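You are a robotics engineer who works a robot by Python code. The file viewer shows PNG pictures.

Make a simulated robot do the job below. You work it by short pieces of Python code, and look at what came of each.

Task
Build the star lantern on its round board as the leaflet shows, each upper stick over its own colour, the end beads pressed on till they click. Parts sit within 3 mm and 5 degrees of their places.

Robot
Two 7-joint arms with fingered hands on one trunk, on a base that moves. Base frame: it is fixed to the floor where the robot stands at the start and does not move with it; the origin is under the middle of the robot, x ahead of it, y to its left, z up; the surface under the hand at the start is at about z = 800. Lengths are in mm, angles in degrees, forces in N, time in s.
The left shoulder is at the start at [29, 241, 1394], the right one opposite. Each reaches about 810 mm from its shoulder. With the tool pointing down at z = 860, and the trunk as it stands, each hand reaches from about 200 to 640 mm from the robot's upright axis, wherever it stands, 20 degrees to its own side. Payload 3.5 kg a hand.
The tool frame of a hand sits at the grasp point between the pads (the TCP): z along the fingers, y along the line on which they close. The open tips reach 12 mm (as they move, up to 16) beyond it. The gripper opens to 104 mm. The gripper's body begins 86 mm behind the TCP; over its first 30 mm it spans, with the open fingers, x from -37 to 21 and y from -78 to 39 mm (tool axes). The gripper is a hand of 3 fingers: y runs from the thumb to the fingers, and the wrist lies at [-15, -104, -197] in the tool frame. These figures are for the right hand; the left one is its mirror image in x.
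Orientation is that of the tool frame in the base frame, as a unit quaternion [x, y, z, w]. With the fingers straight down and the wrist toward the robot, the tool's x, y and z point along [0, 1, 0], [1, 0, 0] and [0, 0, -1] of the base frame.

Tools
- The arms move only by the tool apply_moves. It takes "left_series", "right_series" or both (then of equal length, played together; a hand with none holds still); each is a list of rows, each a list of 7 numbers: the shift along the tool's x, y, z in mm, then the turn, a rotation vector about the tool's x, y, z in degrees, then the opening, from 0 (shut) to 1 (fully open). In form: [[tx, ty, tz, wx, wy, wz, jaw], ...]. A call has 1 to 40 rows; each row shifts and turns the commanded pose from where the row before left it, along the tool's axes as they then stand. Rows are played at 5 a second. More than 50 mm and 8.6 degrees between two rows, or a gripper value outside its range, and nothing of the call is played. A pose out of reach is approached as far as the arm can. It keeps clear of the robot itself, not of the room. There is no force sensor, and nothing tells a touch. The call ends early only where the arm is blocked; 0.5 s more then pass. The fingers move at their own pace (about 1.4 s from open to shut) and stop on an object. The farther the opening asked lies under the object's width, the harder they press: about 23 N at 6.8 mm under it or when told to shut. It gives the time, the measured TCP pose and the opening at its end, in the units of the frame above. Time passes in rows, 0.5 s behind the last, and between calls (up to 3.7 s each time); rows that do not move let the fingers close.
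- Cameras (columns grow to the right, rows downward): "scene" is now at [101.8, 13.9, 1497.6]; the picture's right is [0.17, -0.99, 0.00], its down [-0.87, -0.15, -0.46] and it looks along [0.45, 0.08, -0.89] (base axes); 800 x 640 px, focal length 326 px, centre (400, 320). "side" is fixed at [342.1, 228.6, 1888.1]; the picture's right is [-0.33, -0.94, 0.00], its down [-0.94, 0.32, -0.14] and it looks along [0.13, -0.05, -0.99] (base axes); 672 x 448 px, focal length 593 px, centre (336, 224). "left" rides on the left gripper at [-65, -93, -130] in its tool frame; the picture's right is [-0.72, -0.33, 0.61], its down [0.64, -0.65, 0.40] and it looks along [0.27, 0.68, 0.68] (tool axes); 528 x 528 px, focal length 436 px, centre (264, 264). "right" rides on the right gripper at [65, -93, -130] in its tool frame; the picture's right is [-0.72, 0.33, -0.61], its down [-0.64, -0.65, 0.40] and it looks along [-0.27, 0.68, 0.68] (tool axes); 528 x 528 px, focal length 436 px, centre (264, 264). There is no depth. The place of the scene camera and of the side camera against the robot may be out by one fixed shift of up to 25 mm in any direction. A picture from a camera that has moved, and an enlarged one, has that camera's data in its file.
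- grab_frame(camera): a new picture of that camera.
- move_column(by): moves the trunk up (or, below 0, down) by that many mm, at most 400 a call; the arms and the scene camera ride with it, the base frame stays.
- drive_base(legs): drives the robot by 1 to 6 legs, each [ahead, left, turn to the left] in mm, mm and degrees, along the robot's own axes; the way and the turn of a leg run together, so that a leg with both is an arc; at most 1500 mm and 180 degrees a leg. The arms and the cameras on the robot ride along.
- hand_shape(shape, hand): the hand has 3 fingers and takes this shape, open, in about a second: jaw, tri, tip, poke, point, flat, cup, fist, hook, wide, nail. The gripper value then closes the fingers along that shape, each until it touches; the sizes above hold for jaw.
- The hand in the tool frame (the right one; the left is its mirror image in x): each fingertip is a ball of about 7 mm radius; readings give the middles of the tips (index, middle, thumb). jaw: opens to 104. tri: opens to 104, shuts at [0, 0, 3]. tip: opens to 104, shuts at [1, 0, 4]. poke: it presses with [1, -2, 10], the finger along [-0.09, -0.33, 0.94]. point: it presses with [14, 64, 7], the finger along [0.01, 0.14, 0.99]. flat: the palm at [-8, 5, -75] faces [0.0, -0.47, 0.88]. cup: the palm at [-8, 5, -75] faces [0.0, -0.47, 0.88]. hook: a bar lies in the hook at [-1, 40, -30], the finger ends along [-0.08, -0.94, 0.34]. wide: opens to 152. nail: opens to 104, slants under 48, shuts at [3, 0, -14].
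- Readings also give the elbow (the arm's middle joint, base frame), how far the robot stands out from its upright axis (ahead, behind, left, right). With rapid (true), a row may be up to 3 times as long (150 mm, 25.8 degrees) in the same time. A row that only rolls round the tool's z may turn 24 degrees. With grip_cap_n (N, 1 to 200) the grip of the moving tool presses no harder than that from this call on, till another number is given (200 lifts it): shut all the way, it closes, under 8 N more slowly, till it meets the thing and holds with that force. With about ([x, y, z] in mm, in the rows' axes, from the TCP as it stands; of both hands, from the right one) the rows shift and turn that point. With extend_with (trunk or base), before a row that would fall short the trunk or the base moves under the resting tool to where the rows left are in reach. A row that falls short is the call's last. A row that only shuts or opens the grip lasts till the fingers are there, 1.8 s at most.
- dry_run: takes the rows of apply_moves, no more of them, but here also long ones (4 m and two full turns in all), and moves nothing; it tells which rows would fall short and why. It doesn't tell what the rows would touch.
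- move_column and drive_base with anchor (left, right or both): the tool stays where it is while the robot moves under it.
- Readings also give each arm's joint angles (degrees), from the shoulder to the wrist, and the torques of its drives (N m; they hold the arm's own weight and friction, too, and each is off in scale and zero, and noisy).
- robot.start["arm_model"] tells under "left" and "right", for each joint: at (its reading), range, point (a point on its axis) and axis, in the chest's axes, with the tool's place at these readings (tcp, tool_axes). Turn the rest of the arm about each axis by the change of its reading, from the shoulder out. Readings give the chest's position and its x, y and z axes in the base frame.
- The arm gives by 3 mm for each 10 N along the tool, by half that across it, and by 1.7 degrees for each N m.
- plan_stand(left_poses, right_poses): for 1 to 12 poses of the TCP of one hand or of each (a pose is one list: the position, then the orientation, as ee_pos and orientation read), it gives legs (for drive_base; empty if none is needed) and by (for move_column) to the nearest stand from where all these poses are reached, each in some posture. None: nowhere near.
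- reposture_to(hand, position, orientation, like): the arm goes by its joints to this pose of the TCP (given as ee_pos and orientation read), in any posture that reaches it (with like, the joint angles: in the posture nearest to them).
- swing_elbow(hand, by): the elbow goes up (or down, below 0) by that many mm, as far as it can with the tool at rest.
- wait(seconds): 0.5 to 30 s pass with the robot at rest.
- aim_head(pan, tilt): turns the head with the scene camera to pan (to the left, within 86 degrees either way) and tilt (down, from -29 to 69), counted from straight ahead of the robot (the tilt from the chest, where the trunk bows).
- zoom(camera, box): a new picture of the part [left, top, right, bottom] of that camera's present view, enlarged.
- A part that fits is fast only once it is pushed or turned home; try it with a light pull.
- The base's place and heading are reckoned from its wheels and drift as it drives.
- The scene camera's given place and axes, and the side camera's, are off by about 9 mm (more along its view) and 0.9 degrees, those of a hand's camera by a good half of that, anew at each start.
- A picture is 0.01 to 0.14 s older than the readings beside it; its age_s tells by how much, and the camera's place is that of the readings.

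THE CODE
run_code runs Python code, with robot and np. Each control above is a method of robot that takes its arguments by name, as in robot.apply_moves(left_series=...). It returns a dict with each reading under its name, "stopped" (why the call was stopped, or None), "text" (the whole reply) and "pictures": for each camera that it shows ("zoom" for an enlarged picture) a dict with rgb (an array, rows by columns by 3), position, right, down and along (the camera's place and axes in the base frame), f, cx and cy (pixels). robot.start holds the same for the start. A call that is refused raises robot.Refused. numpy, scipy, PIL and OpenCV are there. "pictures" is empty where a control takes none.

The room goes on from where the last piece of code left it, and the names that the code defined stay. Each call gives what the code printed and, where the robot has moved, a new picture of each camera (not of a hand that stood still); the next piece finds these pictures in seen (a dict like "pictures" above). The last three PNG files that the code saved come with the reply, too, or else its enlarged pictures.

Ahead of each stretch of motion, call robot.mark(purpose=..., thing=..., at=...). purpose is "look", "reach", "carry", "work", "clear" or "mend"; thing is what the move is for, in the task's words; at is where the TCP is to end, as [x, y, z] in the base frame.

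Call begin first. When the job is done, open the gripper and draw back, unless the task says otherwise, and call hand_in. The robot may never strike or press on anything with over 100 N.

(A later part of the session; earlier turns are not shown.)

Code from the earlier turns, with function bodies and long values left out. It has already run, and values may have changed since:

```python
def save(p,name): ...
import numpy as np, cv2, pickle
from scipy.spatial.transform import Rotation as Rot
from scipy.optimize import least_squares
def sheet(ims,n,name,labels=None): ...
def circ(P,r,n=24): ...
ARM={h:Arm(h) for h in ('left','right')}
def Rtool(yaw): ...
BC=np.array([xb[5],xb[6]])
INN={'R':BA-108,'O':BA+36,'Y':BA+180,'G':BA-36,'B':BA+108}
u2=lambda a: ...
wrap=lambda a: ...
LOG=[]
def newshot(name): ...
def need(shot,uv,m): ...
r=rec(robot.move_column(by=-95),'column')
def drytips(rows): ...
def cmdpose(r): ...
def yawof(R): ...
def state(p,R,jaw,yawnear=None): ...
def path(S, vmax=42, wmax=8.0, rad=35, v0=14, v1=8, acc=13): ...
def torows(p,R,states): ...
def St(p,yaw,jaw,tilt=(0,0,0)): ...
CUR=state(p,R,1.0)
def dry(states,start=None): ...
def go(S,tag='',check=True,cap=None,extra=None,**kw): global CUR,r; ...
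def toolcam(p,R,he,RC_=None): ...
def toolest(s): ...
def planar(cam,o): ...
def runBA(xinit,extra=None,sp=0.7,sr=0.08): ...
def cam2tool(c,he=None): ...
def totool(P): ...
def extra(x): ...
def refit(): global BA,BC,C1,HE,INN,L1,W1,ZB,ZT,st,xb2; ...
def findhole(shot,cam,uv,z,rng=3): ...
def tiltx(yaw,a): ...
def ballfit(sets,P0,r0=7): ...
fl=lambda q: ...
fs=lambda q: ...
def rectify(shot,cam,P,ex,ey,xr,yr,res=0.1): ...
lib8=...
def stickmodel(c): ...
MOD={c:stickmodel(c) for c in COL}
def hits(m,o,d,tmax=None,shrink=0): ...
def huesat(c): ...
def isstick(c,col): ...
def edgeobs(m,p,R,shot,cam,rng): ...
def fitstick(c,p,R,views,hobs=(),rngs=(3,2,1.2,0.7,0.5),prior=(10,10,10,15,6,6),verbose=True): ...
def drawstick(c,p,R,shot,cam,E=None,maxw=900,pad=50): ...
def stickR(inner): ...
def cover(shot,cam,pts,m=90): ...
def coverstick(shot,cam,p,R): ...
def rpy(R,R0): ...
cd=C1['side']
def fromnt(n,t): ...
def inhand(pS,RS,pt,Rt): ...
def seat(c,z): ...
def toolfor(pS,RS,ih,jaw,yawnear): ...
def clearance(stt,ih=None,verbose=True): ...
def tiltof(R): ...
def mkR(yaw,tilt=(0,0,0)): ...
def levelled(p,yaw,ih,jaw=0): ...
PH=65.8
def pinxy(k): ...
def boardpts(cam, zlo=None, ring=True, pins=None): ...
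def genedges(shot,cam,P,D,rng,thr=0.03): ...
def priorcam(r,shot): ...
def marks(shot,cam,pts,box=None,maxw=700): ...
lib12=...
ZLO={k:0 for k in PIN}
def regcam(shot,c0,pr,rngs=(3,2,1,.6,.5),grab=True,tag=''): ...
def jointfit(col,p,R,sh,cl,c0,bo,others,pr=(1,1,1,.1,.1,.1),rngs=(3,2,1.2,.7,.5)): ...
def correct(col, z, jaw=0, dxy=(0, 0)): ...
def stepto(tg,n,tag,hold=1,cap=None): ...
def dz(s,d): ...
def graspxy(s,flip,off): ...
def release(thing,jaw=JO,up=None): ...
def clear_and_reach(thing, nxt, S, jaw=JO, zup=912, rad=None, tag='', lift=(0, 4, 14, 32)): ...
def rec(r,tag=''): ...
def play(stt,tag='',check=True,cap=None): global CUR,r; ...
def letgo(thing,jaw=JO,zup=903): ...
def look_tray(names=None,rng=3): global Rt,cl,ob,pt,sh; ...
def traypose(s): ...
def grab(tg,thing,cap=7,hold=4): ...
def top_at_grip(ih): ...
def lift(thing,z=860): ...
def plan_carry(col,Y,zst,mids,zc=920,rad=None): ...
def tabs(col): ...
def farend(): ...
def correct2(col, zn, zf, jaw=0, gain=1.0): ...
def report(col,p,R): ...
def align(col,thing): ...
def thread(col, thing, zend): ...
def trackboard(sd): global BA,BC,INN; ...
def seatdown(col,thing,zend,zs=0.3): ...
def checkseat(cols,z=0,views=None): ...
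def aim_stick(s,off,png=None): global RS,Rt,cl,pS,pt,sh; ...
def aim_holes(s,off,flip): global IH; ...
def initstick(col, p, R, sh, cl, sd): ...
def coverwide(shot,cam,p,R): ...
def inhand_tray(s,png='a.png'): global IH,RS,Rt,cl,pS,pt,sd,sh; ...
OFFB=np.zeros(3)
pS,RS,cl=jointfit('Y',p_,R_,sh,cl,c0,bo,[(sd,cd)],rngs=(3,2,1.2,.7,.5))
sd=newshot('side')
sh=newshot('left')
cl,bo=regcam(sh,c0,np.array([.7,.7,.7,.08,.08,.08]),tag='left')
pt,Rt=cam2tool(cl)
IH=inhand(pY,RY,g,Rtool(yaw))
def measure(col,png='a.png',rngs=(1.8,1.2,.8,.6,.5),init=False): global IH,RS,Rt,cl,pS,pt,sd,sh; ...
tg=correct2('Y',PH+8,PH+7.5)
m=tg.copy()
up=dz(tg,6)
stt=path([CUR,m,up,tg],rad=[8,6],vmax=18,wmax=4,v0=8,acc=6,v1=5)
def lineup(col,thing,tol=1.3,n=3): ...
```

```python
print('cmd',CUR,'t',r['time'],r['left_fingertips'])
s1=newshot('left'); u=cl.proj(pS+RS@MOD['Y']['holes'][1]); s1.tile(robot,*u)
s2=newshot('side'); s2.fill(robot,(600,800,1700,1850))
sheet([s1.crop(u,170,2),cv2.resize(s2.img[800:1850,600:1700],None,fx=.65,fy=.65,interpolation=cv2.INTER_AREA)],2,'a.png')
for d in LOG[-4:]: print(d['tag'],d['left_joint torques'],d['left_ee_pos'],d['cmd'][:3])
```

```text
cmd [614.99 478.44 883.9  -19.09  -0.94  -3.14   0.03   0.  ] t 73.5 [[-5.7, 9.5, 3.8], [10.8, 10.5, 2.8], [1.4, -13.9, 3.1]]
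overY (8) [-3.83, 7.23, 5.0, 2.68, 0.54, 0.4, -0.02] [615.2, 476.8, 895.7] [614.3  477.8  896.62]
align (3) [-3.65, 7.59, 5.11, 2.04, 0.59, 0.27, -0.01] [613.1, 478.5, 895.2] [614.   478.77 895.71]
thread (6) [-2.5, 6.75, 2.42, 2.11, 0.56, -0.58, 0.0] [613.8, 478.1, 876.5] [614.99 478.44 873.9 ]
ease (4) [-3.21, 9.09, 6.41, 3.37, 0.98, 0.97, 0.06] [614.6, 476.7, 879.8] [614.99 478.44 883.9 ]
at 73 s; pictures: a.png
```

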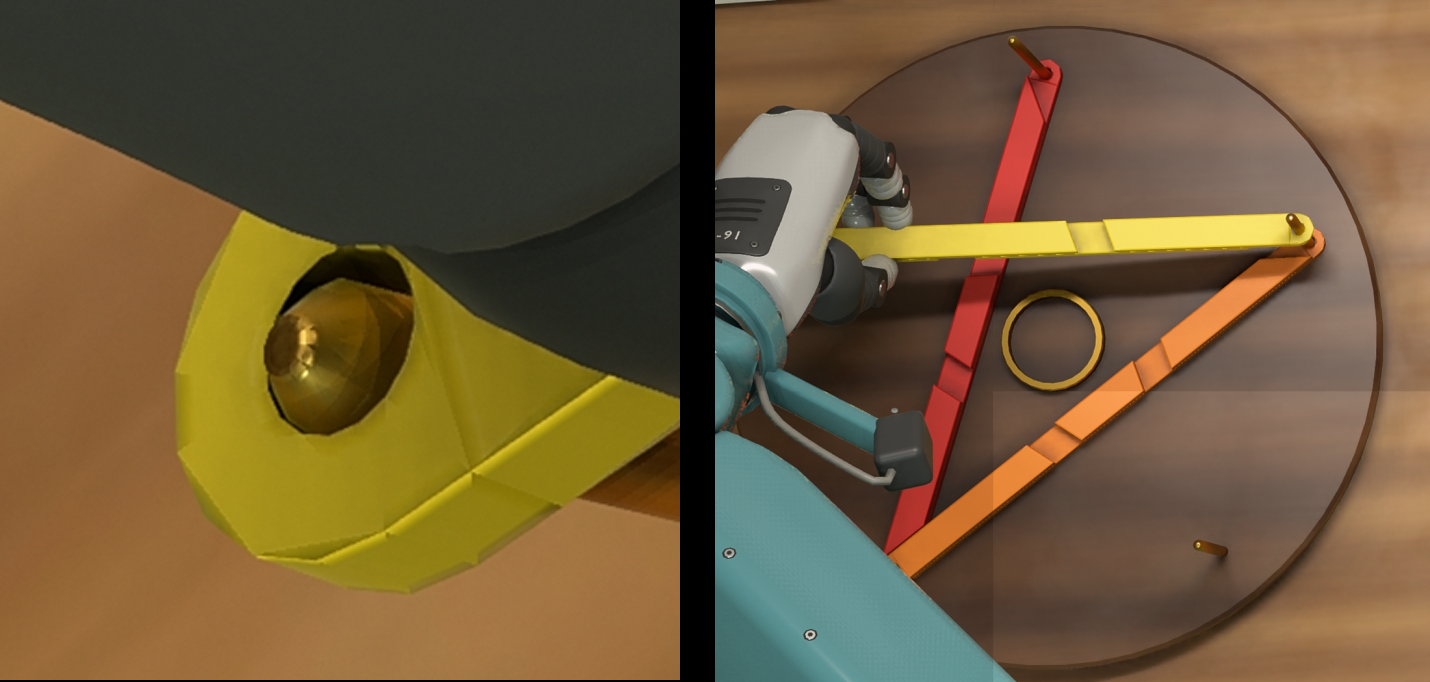

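```python
def jac(d):
    p,R,pts,axs=ARM['left'].fk(d['left_joint angles']); Rc=np.array(d['chest axes']).T
    return np.array([np.cross(a,(p-q)/1000) for a,q in zip(axs,pts)])@Rc.T
def force(d,d0,show=True):
    J=jac(d); dt=np.array(d['left_joint torques'])-np.array(d0['left_joint torques']); w=1/np.array([.5,.5,.4,.35,.12,.12,.05])
    F,*_=np.linalg.lstsq(J*w[:,None],-dt*w,rcond=None)
    if show: print('force on hand',F,'sd',np.sqrt(np.diag(np.linalg.inv((J*w[:,None]).T@(J*w[:,None])))),'res',(J@F+dt))
    return F
R0=seat('Y',ZB)[1]
for k in (-2,-1):
    for k0 in (-3,-4):
        F=force(LOG[k],LOG[k0]); print('   in stick axes',R0.T@F)
```

```text
force on hand [-0.43  4.12  6.14] sd [0.89 0.55 1.37] res [ 0.03  1.21 -0.54  0.12 -0.09 -0.11 -0.07]
   in stick axes [3.83 1.58 6.14]
force on hand [0.3  4.17 5.36] sd [0.89 0.55 1.37] res [ 0.39  1.59 -0.51 -0.51 -0.05 -0.14 -0.07]
   in stick axes [4.09 0.89 5.36]
force on hand [-2.83 -0.6  -2.3 ] sd [0.89 0.56 1.37] res [-0.32 -0.63  0.1   0.43 -0.04  0.08  0.07]
   in stick axes [-1.37  2.55 -2.3 ]
force on hand [-2.1  -0.55 -3.09] sd [0.89 0.56 1.37] res [ 0.04 -0.25  0.13 -0.2   0.01  0.05  0.07]
   in stick axes [-1.12  1.86 -3.09]
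at 73 s; pictures: none, as the robot has not moved
```

```python
robot.mark(purpose="mend",thing="yellow stick",at=[*CUR[:2],878.3])
a=CUR.copy(); a[2]=878.3; b=a.copy(); b[7]=0.22
play([dz(a,2),a,a,b,b],'unload',check=False)
def see_loose(col,p,R,rngs=(4,3,2,1.2,.7,.5),png='a.png'):
    global sh,sd,cl,pS,RS,pt,Rt
    sd=newshot('side'); trackboard(sd); sh=newshot('left'); c0=priorcam(r,sh); pr=np.array([.7,.7,.7,.08,.08,.08])
    cl,bo=regcam(sh,c0,pr,tag='left'); coverstick(sh,cl,p,R); coverstick(sd,cd,p,R)
    pS,RS,cl=jointfit(col,p,R,sh,cl,c0,bo,[(sd,cd)],pr=pr,rngs=rngs); pt,Rt=cam2tool(cl)
    print('tool-cmd',pt-CUR[:3],'top',top_at_grip(inhand(pS,RS,pt,Rt)))
    ends=[sd.crop(cd.proj(pS+RS@h),50,2.5) for h in MOD[col]['holes'].values()]
    sheet([drawstick(col,pS,RS,sh,cl,maxw=560),drawstick(col,pS,RS,sd,cd,maxw=500),np.concatenate(ends,0)],3,png)
    return report(col,pS,RS)
o=see_loose('Y',pS,RS)
```

```text
unload (5) t 75.3 stop None w 22.7 J [-38, 45, 64, 49, 94, -58, -62] elb [299, 384, 1144] chz 1300.2 
   tips [[-6.3, 18.2, 3.9], [10.8, 19.3, 3.7], [-0.2, -19.7, 2.9]] tq [-3.0, 7.99, 4.29, 2.43, 0.55, 0.33]
   cmd [614.99 478.44 878.3  -19.09  -0.94  -3.14   0.03   0.22] err [-0.99 -0.84 -1.8 ] [0.27 0.13 0.19]
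side reg [-0.49  0.13 -0.    0.    0.    0.21] {'side': 58, 'base': 6, 'rin': 48, 'rout': 41, 'tip': 21} of 195 med 0.078
board [0.2  0.43] -0.034
left reg [-0.59  0.75 -0.37  0.02  0.01 -0.11] {'side': 39, 'base': 6, 'rin': 18, 'rout': 22, 'tip': 13} of 106 med 0.045
joint [(133, 0.57), (193, 0.31), (106, 0.28)] [] cam [-1.41  0.24 -0.18 -0.13  0.24 -0.11] sd [0.13 0.09 0.29 0.45 0.2  0.07]
tool-cmd [-0.81 -0.25 -1.57] top [-0.3  -1.39 -1.17]
STICK rpy [-0.64 -7.53  0.13]  near [-0.38  0.49 60.71]  far [ 1.02 -0.17 34.49]
at 75 s; pictures: scene, left, side, a.png
```

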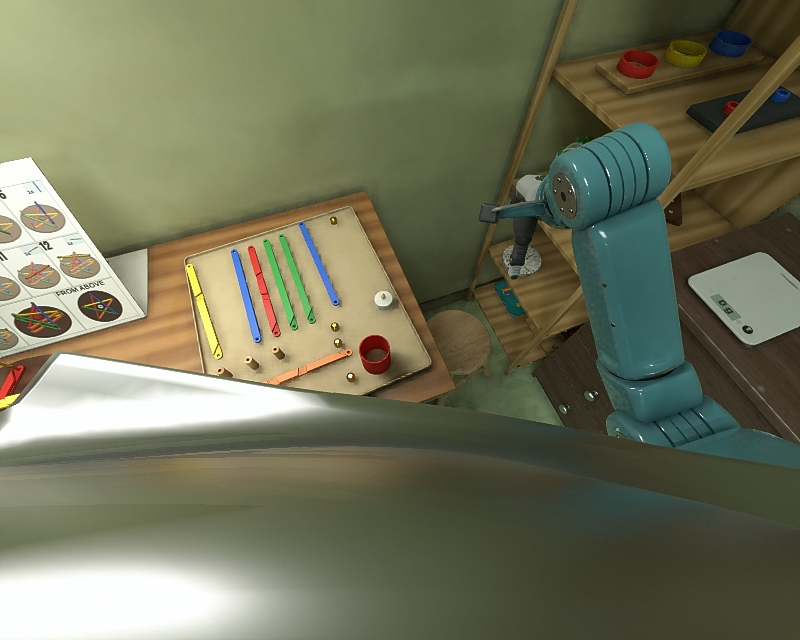

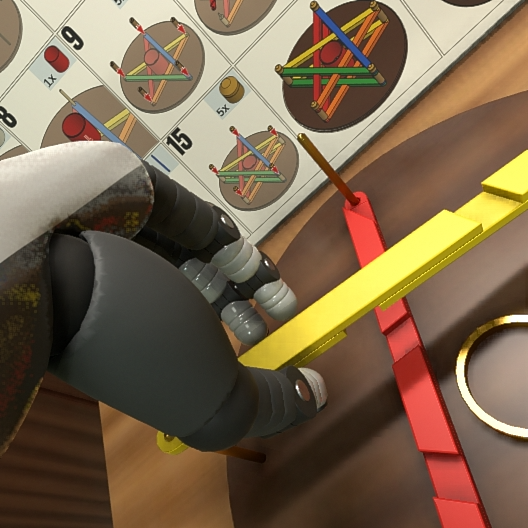

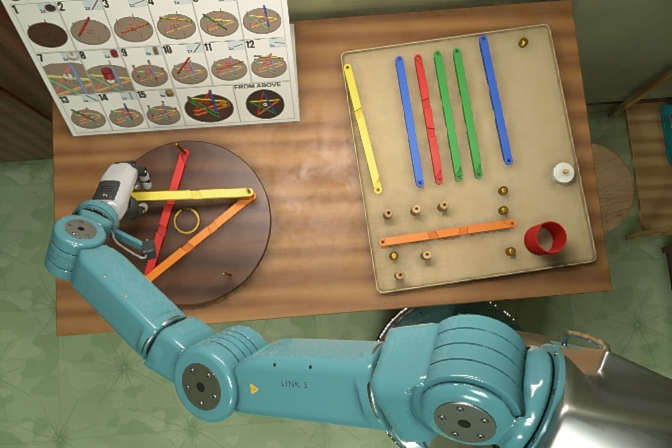

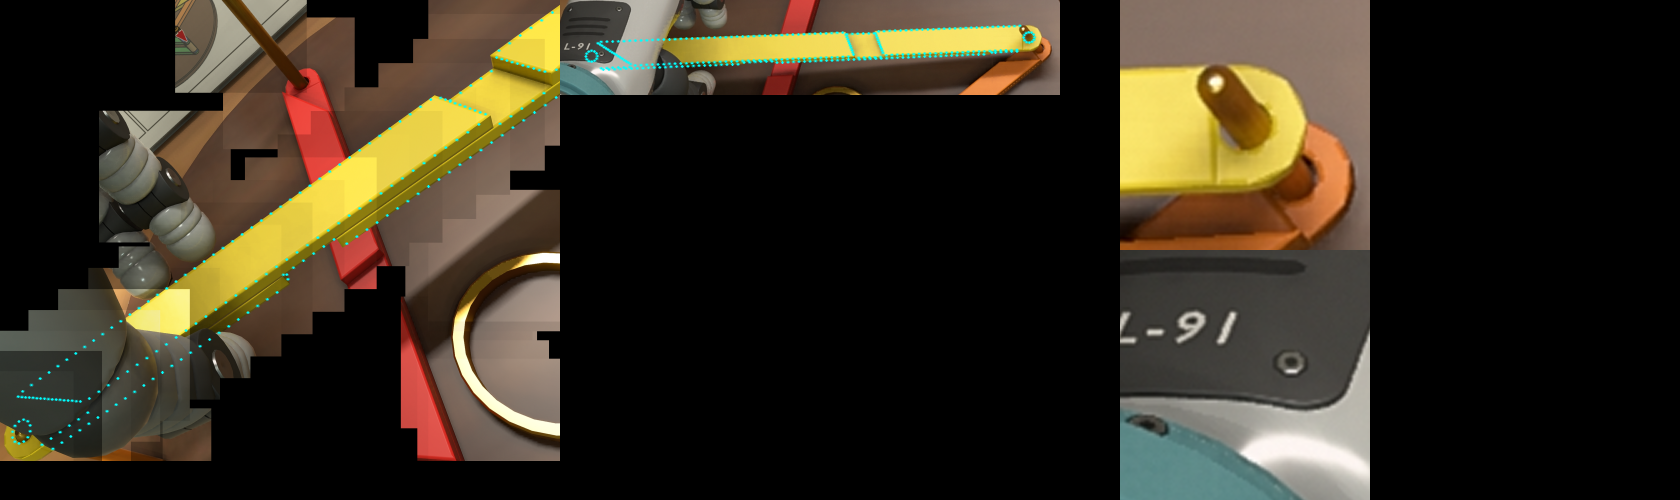

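```python
top=pS+RS@[91,0,10]; print(top-[0,0,ZB])
err=pt-CUR[:3]; tl=np.array([0,-3.1,0])
a=St(top+[0,0,10.2]-err,CUR[3]+2.5,0.0,tl)
hi=dz(a,6); up=CUR.copy(); up[2]=hi[2]-2; mid=(up+hi)/2; mid[2]=hi[2]+1; mid[7]=0.1
robot.mark(purpose="mend",thing="yellow stick",at=list(dz(a,-9)[:3]))
play([dz(CUR,8),up,mid,hi,hi,dz(a,2),dz(a,-2),dz(a,-5.5),dz(a,-9)],'press high end',cap=12)
force(LOG[-1],LOG[-2])
s2=newshot('side'); s2.fill(robot,(600,900,1700,1500)); save(s2.img[900:1500,600:1700],'a.png')
```

```text
[620.98 506.88  66.96]
press high end (9) t 77.5 stop None w 0.0 J [-36, 52, 65, 37, 94, -60, -66] elb [331, 383, 1160] chz 1301.3 
   tips [[-7.9, 3.1, 3.2], [9.9, 0.1, 1.6], [0.5, -5.0, 2.6]] tq [-4.59, 2.99, -0.53, -0.84, -1.64, -0.18]
   cmd [621.79 507.13 884.59 -16.59   0.    -3.1    0.     0.  ] err [ 3.11 -3.03  9.01] [-0.46  0.47  0.1 ]
force on hand [ 3.21 -1.42 13.  ] sd [0.95 0.56 1.47] res [ 0.08  2.04 -1.34  0.13 -0.34  0.01  0.14]
at 78 s; pictures: scene, left, side, a.png
```

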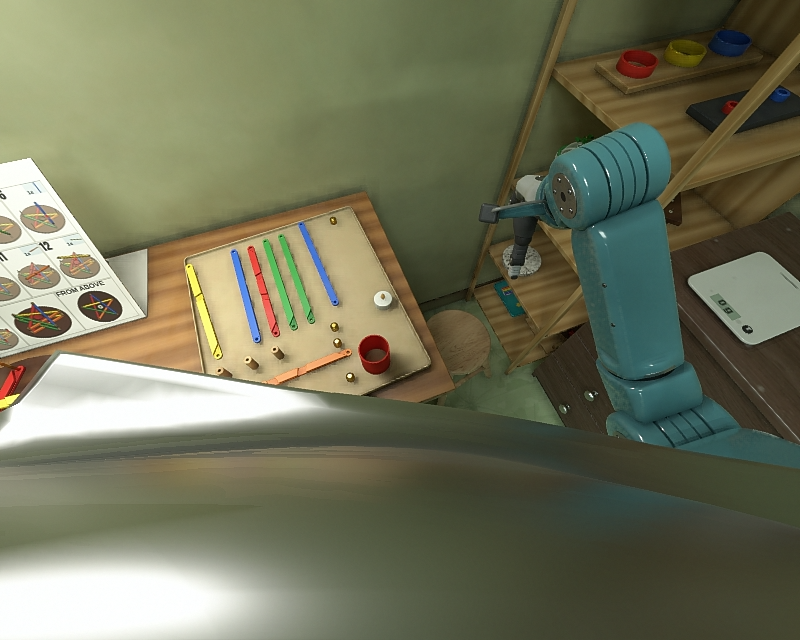

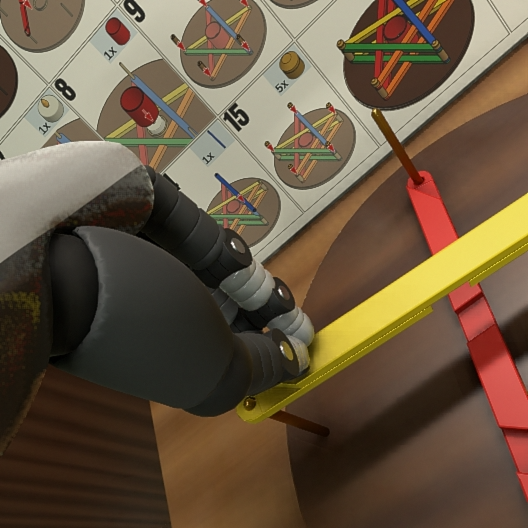

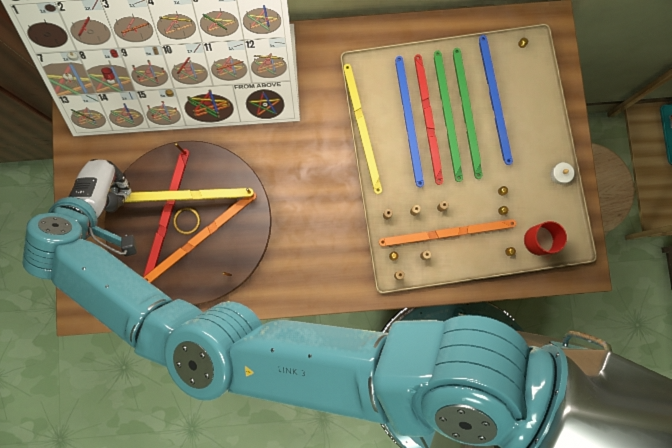

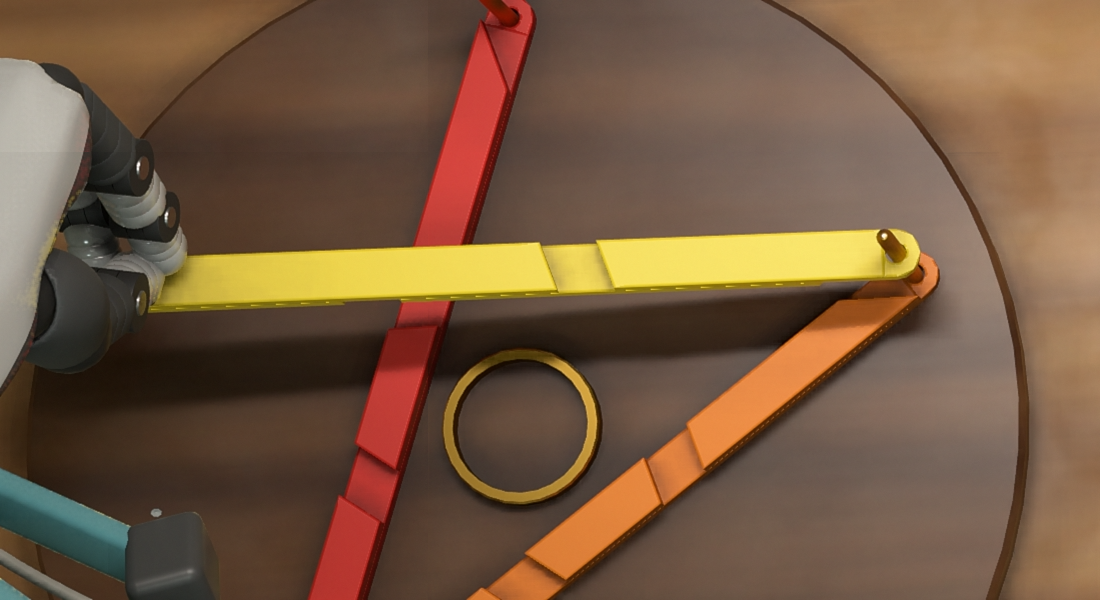

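```python
R0=seat('Y',ZB)[1]
def sft(s,v): s=s.copy(); s[:3]+=np.asarray(v,float); return s
robot.mark(purpose="mend",thing="yellow stick",at=list(sft(CUR,R0@[5,0,0])[:3]))
play([sft(CUR,R0@[d,0,0]) for d in (1.5,3,4.2,5)],'push along',check=False)
print(R0.T@force(LOG[-1],LOG[-3]))
s1=newshot('left'); u=np.array([250,403])*6.; s1.tile(robot,*u)
s2=newshot('side'); s2.fill(robot,(600,900,1700,1500)); sheet([s1.crop(u,200,1.5),s2.img[900:1500,600:1700]],2,'a.png')
```

```text
push along (4) t 78.5 stop None w 0.0 J [-34, 53, 65, 33, 95, -61, -68] elb [339, 378, 1168] chz 1300.0 
   tips [[-6.0, 3.6, 4.3], [10.7, -2.9, 1.0], [-0.7, -3.6, 1.8]] tq [-3.42, 5.01, 0.2, -0.63, -1.3, 1.59]
   cmd [623.19 511.93 884.59 -16.59   0.    -3.1    0.     0.  ] err [ 2.21 -2.43  6.81] [-0.26  0.19 -0.07]
force on hand [-4.63 -5.46 16.28] sd [0.95 0.57 1.48] res [ 0.18  2.1  -1.58 -0.33 -0.17 -0.03  0.04]
[-6.54  2.92 16.28]
at 79 s; pictures: scene, left, side
```

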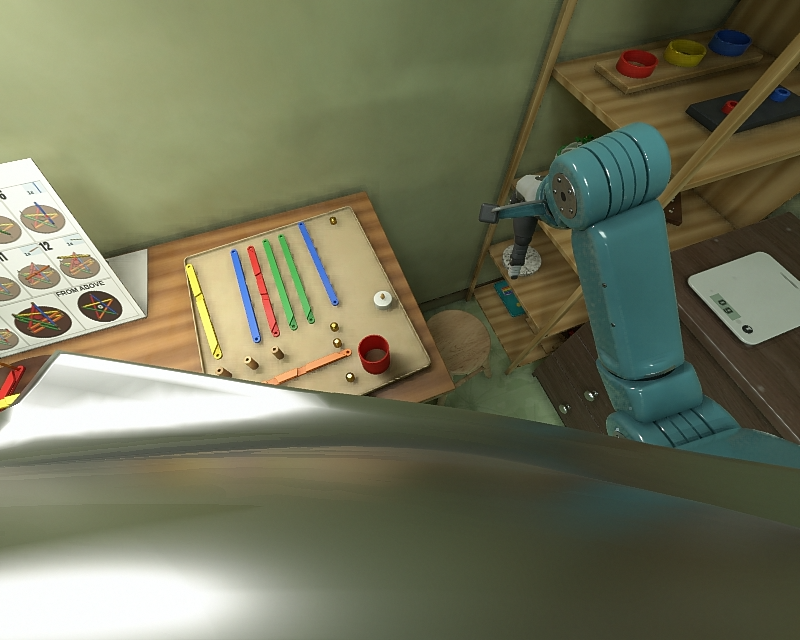

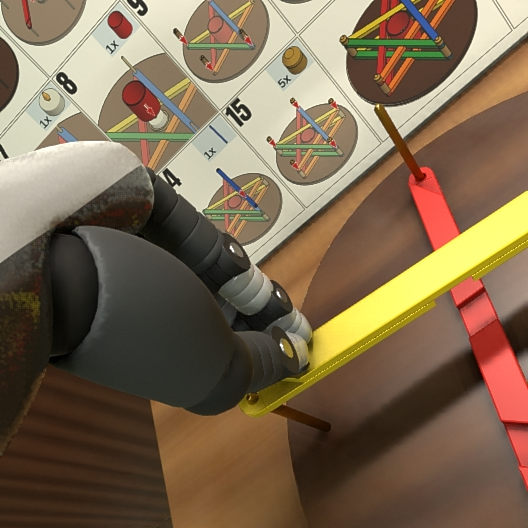

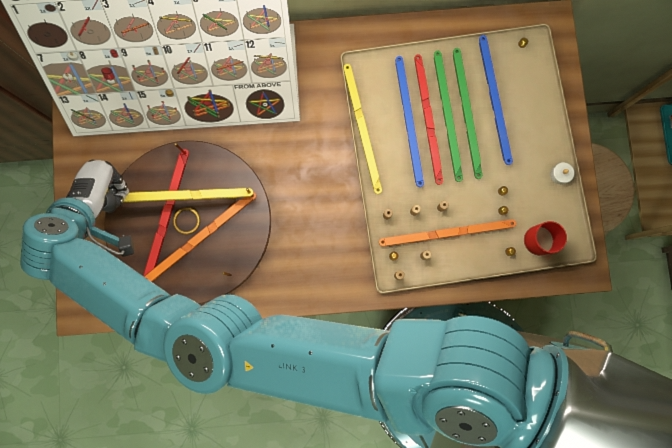

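```python
o=see_loose('Y',pS,RS,png='b.png')
s1=newshot('left'); u=cl.proj(pS+RS@MOD['Y']['holes'][1]); s1.tile(robot,*u)
c=np.r_[pinxy('L'),ZB]
pts=np.r_[circ(c+[0,0,63],2.5,16),circ(c+[0,0,66],0.9,8)]
sheet([s1.crop(u,130,2.5),s1.crop(u,130,2.5,cl.proj(pts))],2,'a.png')
```

```text
side reg [ 0.36  0.38 -0.   -0.    0.    0.08] {'side': 59, 'base': 6, 'rin': 48, 'rout': 41, 'tip': 21} of 193 med 0.075
board [0.35 0.76] 0.042
left reg [-0.29 -0.28 -0.61 -0.03  0.01 -0.01] {'tip': 16, 'side': 50, 'base': 6} of 79 med 0.079
joint [(114, 0.62), (212, 0.35), (79, 0.41)] [] cam [-0.8  -2.02 -0.51 -0.45  0.16  0.01] sd [0.19 0.11 0.54 0.48 0.27 0.07]
tool-cmd [ 2.37 -3.24  7.38] top [ 1.61 -4.07  9.65]
STICK rpy [-0.57 -6.7   0.05]  near [-0.69  0.59 60.27]  far [ 0.35  0.3  37.51]
at 79 s; pictures: b.png, a.png
```

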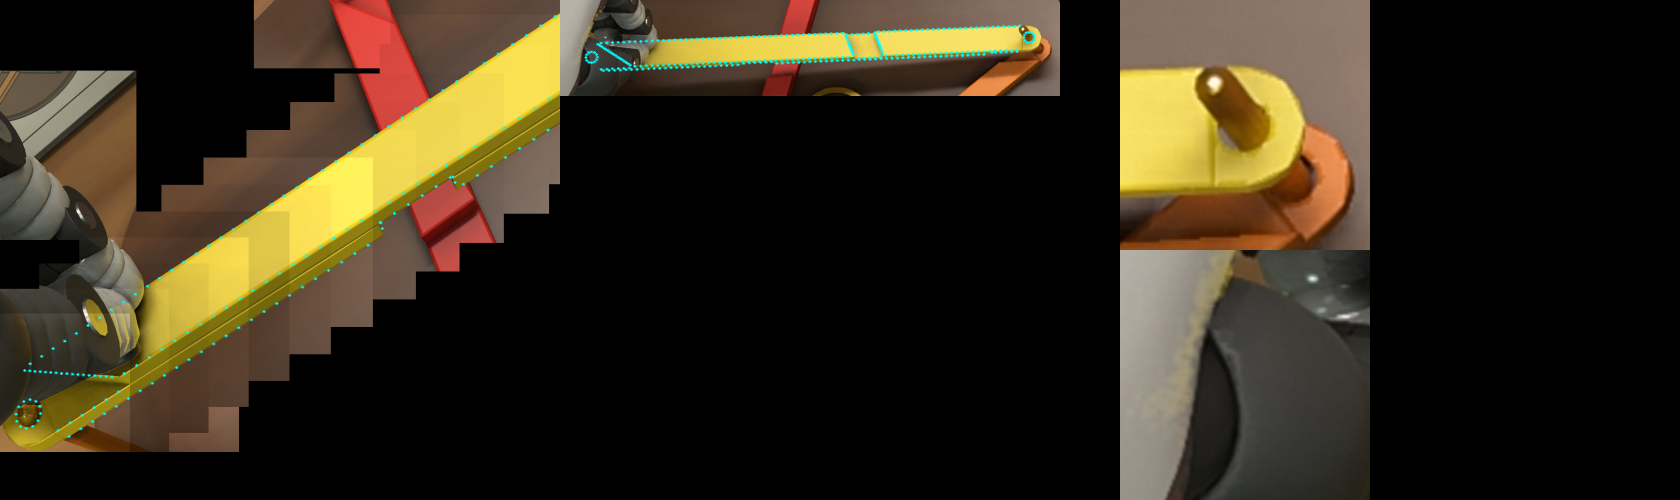

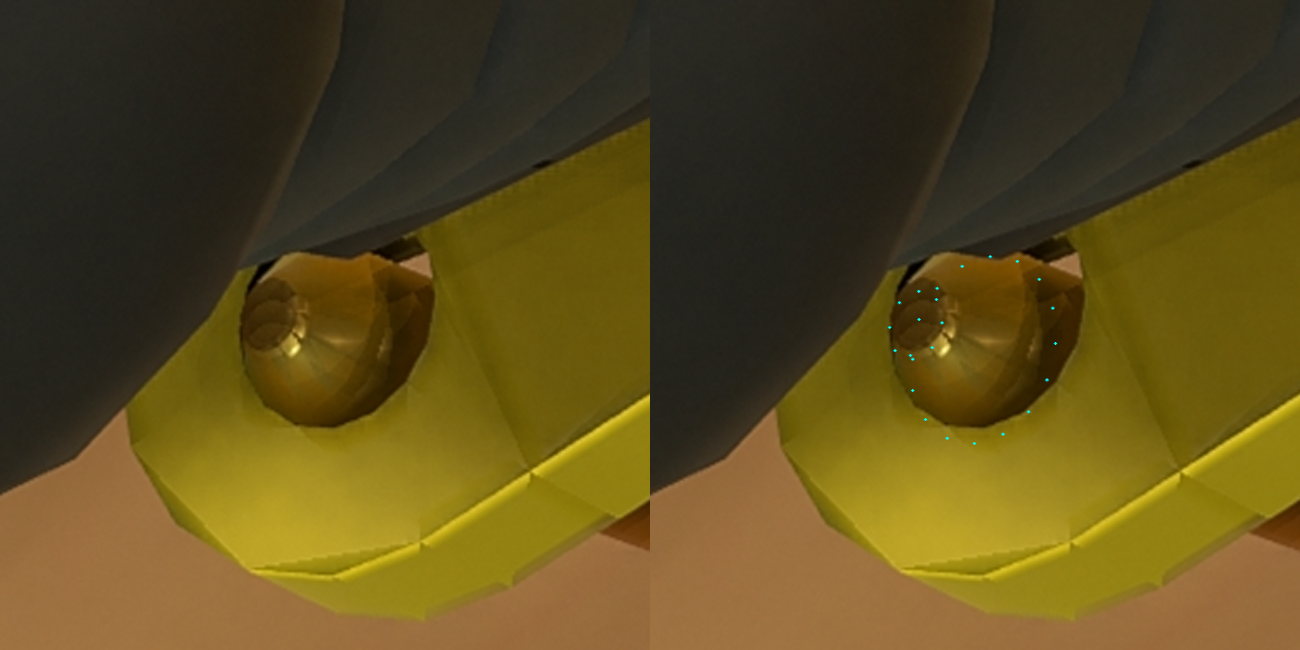

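```python
pj=np.r_[BC-38.627*u2(INN['Y']),ZB+44.7]; Rj=R0@Rot.from_rotvec([0,-7.1,0],degrees=True).as_matrix(); pj=pj+R0@[0.7,0,0]
g=pj+Rj@[-62,0,9.3]; yawY=wrap(INN['Y']+180); print(g-[0,0,ZB],yawY)
# hand pitched half way between the tilted and the level stick
Rg=R0@Rot.from_rotvec([0,-3.5,0],degrees=True).as_matrix()@R0.T@Rtool(yawY); G=state(g,Rg,.26); print(G)
robot.mark(purpose="mend",thing="yellow stick",at=list(g))
u1=sft(CUR,R0@[-4,0,10]); u2_=sft(CUR,R0@[-6,0,22]); u2_[7]=.1; over=dz(G,36); 
stt=np.r_[[u1,u2_],path([u2_,dz(G,45),dz(G,17)],rad=35,vmax=35)]; stt[3:,7]=.26
clearance(stt); play(stt,'to low end',cap=7)
o=see_loose('Y',pj,Rj)
```

```text
[579.26 361.64  46.27] -16.164561058774098
[579.26 361.64 861.12 -16.16  -0.     3.5   -0.     0.26]
clear {'L': 12}
to low end (9) t 80.7 stop None w 26.5 J [-46, 28, 56, 96, 62, -47, -19] elb [203, 377, 1124] chz 1300.1 
   tips [[-5.8, 20.0, 4.0], [11.1, 20.7, 4.4], [-0.3, -20.8, 3.1]] tq [-3.49, 4.86, 5.57, 2.71, 0.28, 0.95]
   cmd [579.26 361.64 878.12 -16.16  -0.     3.5   -0.     0.26] err [ 2.04  1.56 -1.12] [ 0.17 -0.08 -0.38]
side reg [-0.08  0.04 -0.   -0.   -0.    0.02] {'tip': 31, 'side': 92, 'base': 12} of 158 med 0.117
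board [0.28 0.7 ] 0.059
left reg [-0.09 -0.91 -0.36 -0.35 -0.   -0.33] {'rin': 24, 'tip': 5, 'side': 20, 'rout': 17} of 79 med 0.051
joint [(132, 0.16), (169, 0.41), (79, 0.43), (4, 3.6), (4, 1.28)] [(0, -1), (1, 1)] cam [-2.29 -4.34  2.37 -1.32  1.08  0.45] sd [0.2  0.11 0.32 0.49 0.27 0.07]
tool-cmd [ 2.76  1.24 -2.74] top [ 0.74 -2.16 11.22]
STICK rpy [ 0.99 -7.17  0.15]  near [ 0.26  0.29 36.85]  far [-0.98  0.73 61.57]
at 81 s; pictures: scene, left, side, a.png
```

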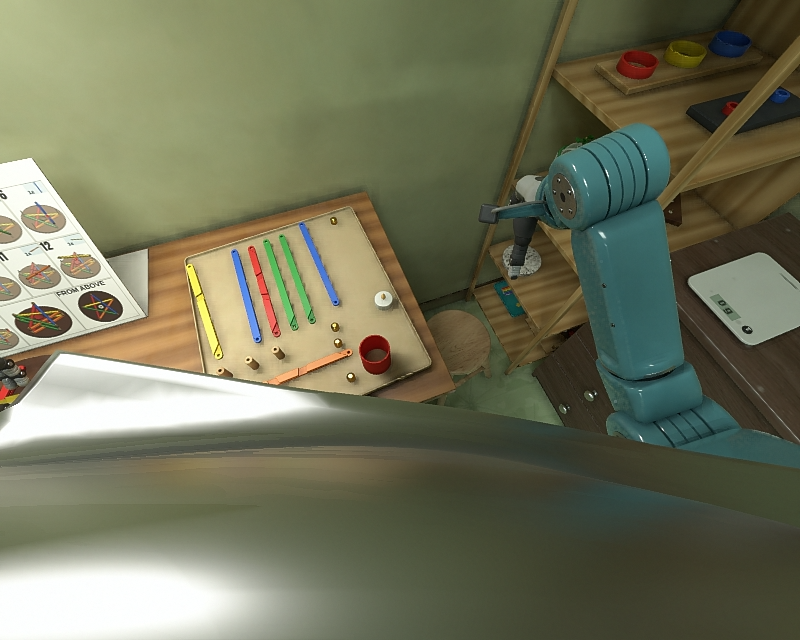

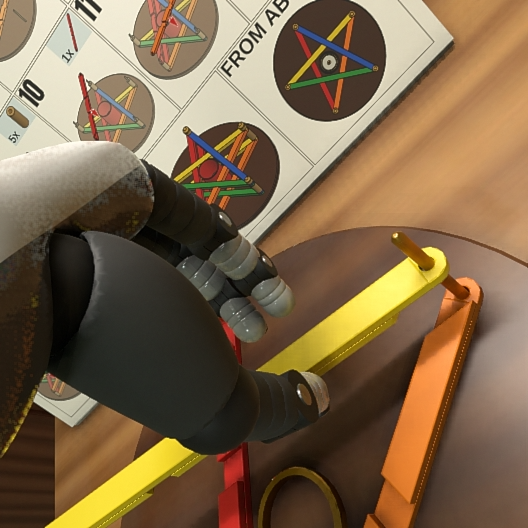

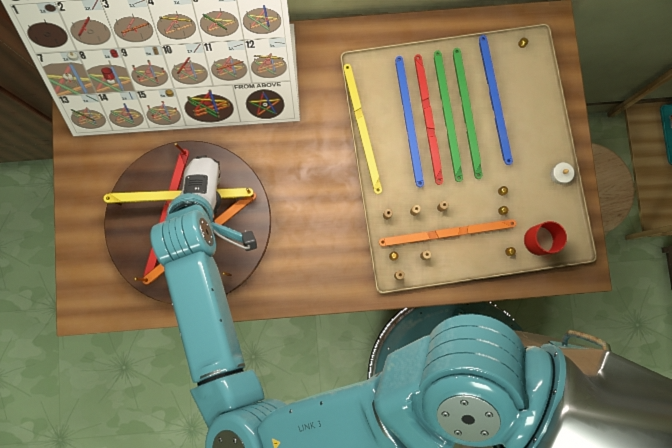

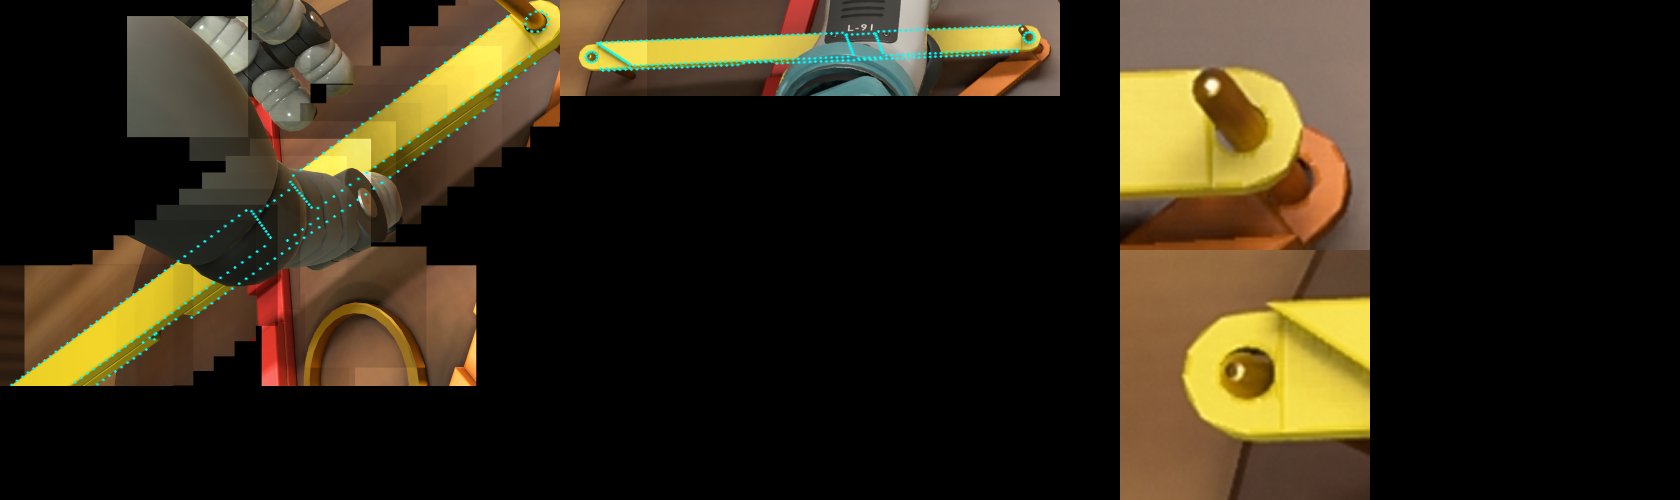

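```python
def robust_ls(f,x0,nprior,fs):
    def g(x):
        v=f(x); m=v[:len(v)-nprior]; return np.r_[np.sign(m)*fs*np.sqrt(np.log1p((m/fs)**2)),v[len(v)-nprior:]]
    s=least_squares(g,x0,x_scale='jac'); s.fun=f(s.x); return s
lib12=lib12.replace("s=least_squares(lambda x:np.r_[((c0.moved(x).proj(Pb[idx])-uv)*nv).sum(1)/sg/2,x/pr] if len(idx) else x,np.zeros(6),loss='cauchy',f_scale=max(1,2*rng))","s=robust_ls(lambda x:np.r_[((c0.moved(x).proj(Pb[idx])-uv)*nv).sum(1)/sg/2,x/pr] if len(idx) else x,np.zeros(6),6,max(1,2*rng))")
lib12=lib12.replace("s=least_squares(f,np.r_[np.zeros(6),xc],loss='cauchy',f_scale=max(0.7,rng*1.4))","s=robust_ls(f,np.r_[np.zeros(6),xc],12,max(0.7,rng*1.4))")
lib12=lib12.replace("                for s_ in (-1,1):\n                    o,_,_=holes","                for s_ in (-1,1):\n                    Q=p+R@m['holes'][s_]\n                    if Q[2]<ZB+PH+3 and min(np.linalg.norm(Q[:2]-pinxy(k)) for k in PIN)<4: continue\n                    o,_,_=holes")
lib12=lib12.replace("/[10,10,10,15,6,6]","/[10,10,10,ROLLP,6,6]")
lib12=lib12[:lib12.index('def report(')]; ROLLP=3
open('lib12.py','w').write(lib12); _z=dict(ZLO); exec(lib12); ZLO=_z
lib8=lib8.replace("s=least_squares(f,np.zeros(6),loss='cauchy',f_scale=max(1,rng*2))","s=robust_ls(f,np.zeros(6),6,max(1,rng*2))"); open('lib8.py','w').write(lib8); exec(lib8)
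print(ZLO); o=see_loose('Y',pj,Rj)
```

```text
{'T': 6, 'L': 0, 'BL': 11, 'BR': 0, 'R': 6}
side reg [-0.04 -0.01 -0.   -0.   -0.    0.  ] {'tip': 33, 'side': 90, 'base': 12} of 156 med 0.113
board [0.24 0.68] 0.062
left reg [ 0.28  0.08 -0.64 -0.07  0.04 -0.1 ] {'rin': 24, 'tip': 4, 'side': 22, 'rout': 17} of 80 med 0.04
joint [(138, 0.77), (163, 0.28), (80, 0.24)] [] cam [ 0.25 -0.09 -0.38 -0.12  0.07 -0.05] sd [0.17 0.08 0.19 0.46 0.16 0.05]
tool-cmd [ 1.03  1.65 -1.69] top [ 0.87 -0.51 13.68]
STICK rpy [ 0.14 -7.    0.1 ]  near [ 0.47 -0.   35.55]  far [-0.69  0.41 59.57]
at 81 s; pictures: a.png
```

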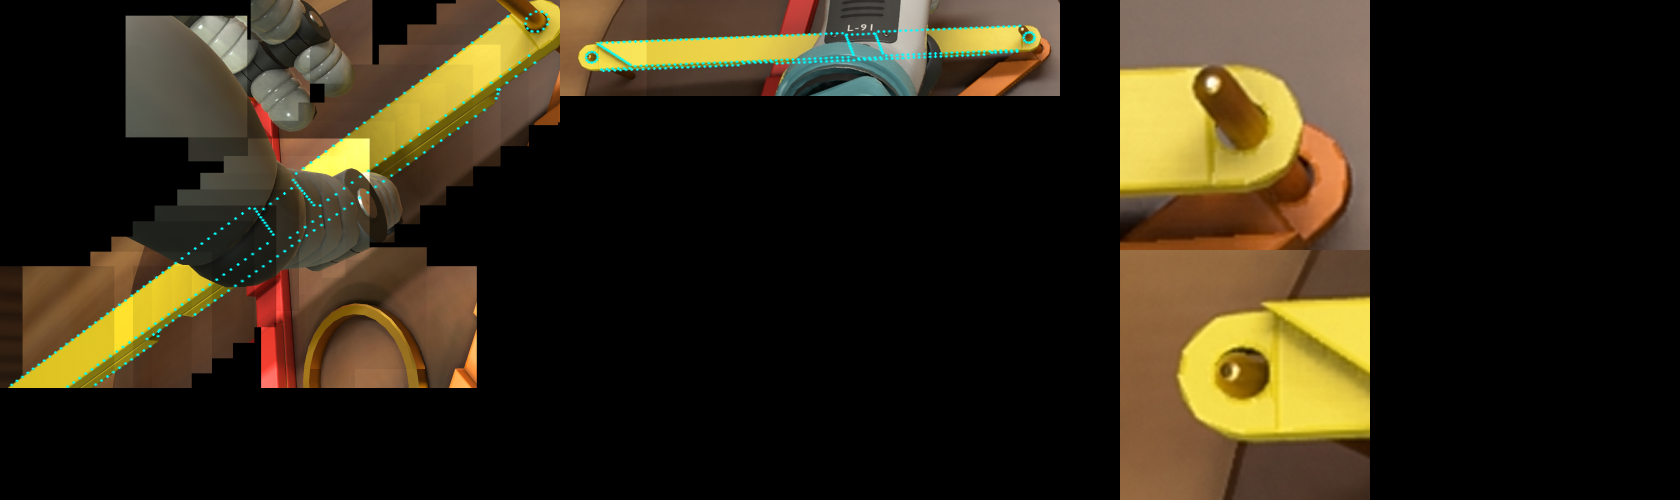

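```python
g=pS+RS@[-62,-1.2,9.3]; err=pt-CUR[:3]; tg=CUR.copy(); tg[:3]=g-err; c_=tg.copy(); c_[7]=0; h=CUR[2]-tg[2]
robot.mark(purpose="mend",thing="yellow stick",at=list(tg[:3]))
play([dz(tg,h*.6),dz(tg,h*.2),tg,tg]+[c_]*3,'pinch',cap=7)
IH=inhand(pS,RS,g,Rt); FREE=LOG[-1]
robot.mark(purpose="mend",thing="yellow stick",at=list(dz(CUR,7)[:3]))
play([CUR.copy()]+[sft(CUR,R0@v) for v in ([-.6,0,1.5],[-1.2,0,3.5],[-1.5,0,5.5],[-1.5,0,7])],'raise low end',cap=14)
print(R0.T@force(LOG[-1],FREE)); o=see_loose('Y',pS+[0,0,1.5],RS); IH=inhand(pS,RS,pt,Rt)
```

```text
pinch (7) t 83.3 stop None w 9.4 J [-45, 28, 54, 94, 62, -45, -20] elb [208, 375, 1120] chz 1300.1 
   tips [[-6.0, 11.8, 3.9], [10.6, 12.9, 4.8], [0.1, -13.3, 3.1]] tq [-3.49, 5.07, 5.46, 3.22, 0.26, 0.78]
   cmd [579.17 359.11 863.3  -16.16  -0.     3.5   -0.     0.  ] err [-0.37  2.49  0.2 ] [ 0.08 -0.15 -0.22]
raise low end (5) t 84.8 stop None w 8.8 J [-46, 28, 55, 96, 61, -46, -19] elb [205, 375, 1124] chz 1300.1 
   tips [[-5.0, 10.7, 4.2], [10.7, 11.1, 3.6], [0.1, -13.3, 3.1]] tq [-2.09, 6.32, 6.67, 4.77, 0.5, 1.62]
   cmd [578.75 357.67 870.3  -16.16  -0.     3.5   -0.     0.  ] err [-0.25  0.63 -2.7 ] [ 0.24 -0.18 -0.38]
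force on hand [-2.58  1.06 -2.94] sd [0.99 0.49 1.42] res [ 0.   -0.56  0.    0.19 -0.03  0.04  0.  ]
[ 0.3   2.78 -2.94]
side reg [-1.29 -2.14 -0.   -0.   -0.   -0.52] {'tip': 17, 'side': 65, 'base': 8} of 145 med 0.158
board [ 0.07 -0.67] -0.46
left reg [ 0.72  1.71  0.21 -0.07  0.    0.04] {'rin': 9, 'tip': 5, 'side': 11, 'rout': 20} of 69 med 0.122
joint [(132, 1.03), (166, 0.44), (69, 0.71)] [] cam [ 0.76  1.54  1.1  -0.09  0.07  0.09] sd [0.19 0.08 0.19 0.46 0.15 0.05]
tool-cmd [-0.59  1.56 -5.02] top [0.16 0.66 3.2 ]
STICK rpy [ 0.93 -6.34  0.18]  near [ 1.47 -0.64 36.1 ]  far [ 0.57 -0.01 57.38]
at 85 s; pictures: scene, left, side, a.png
```

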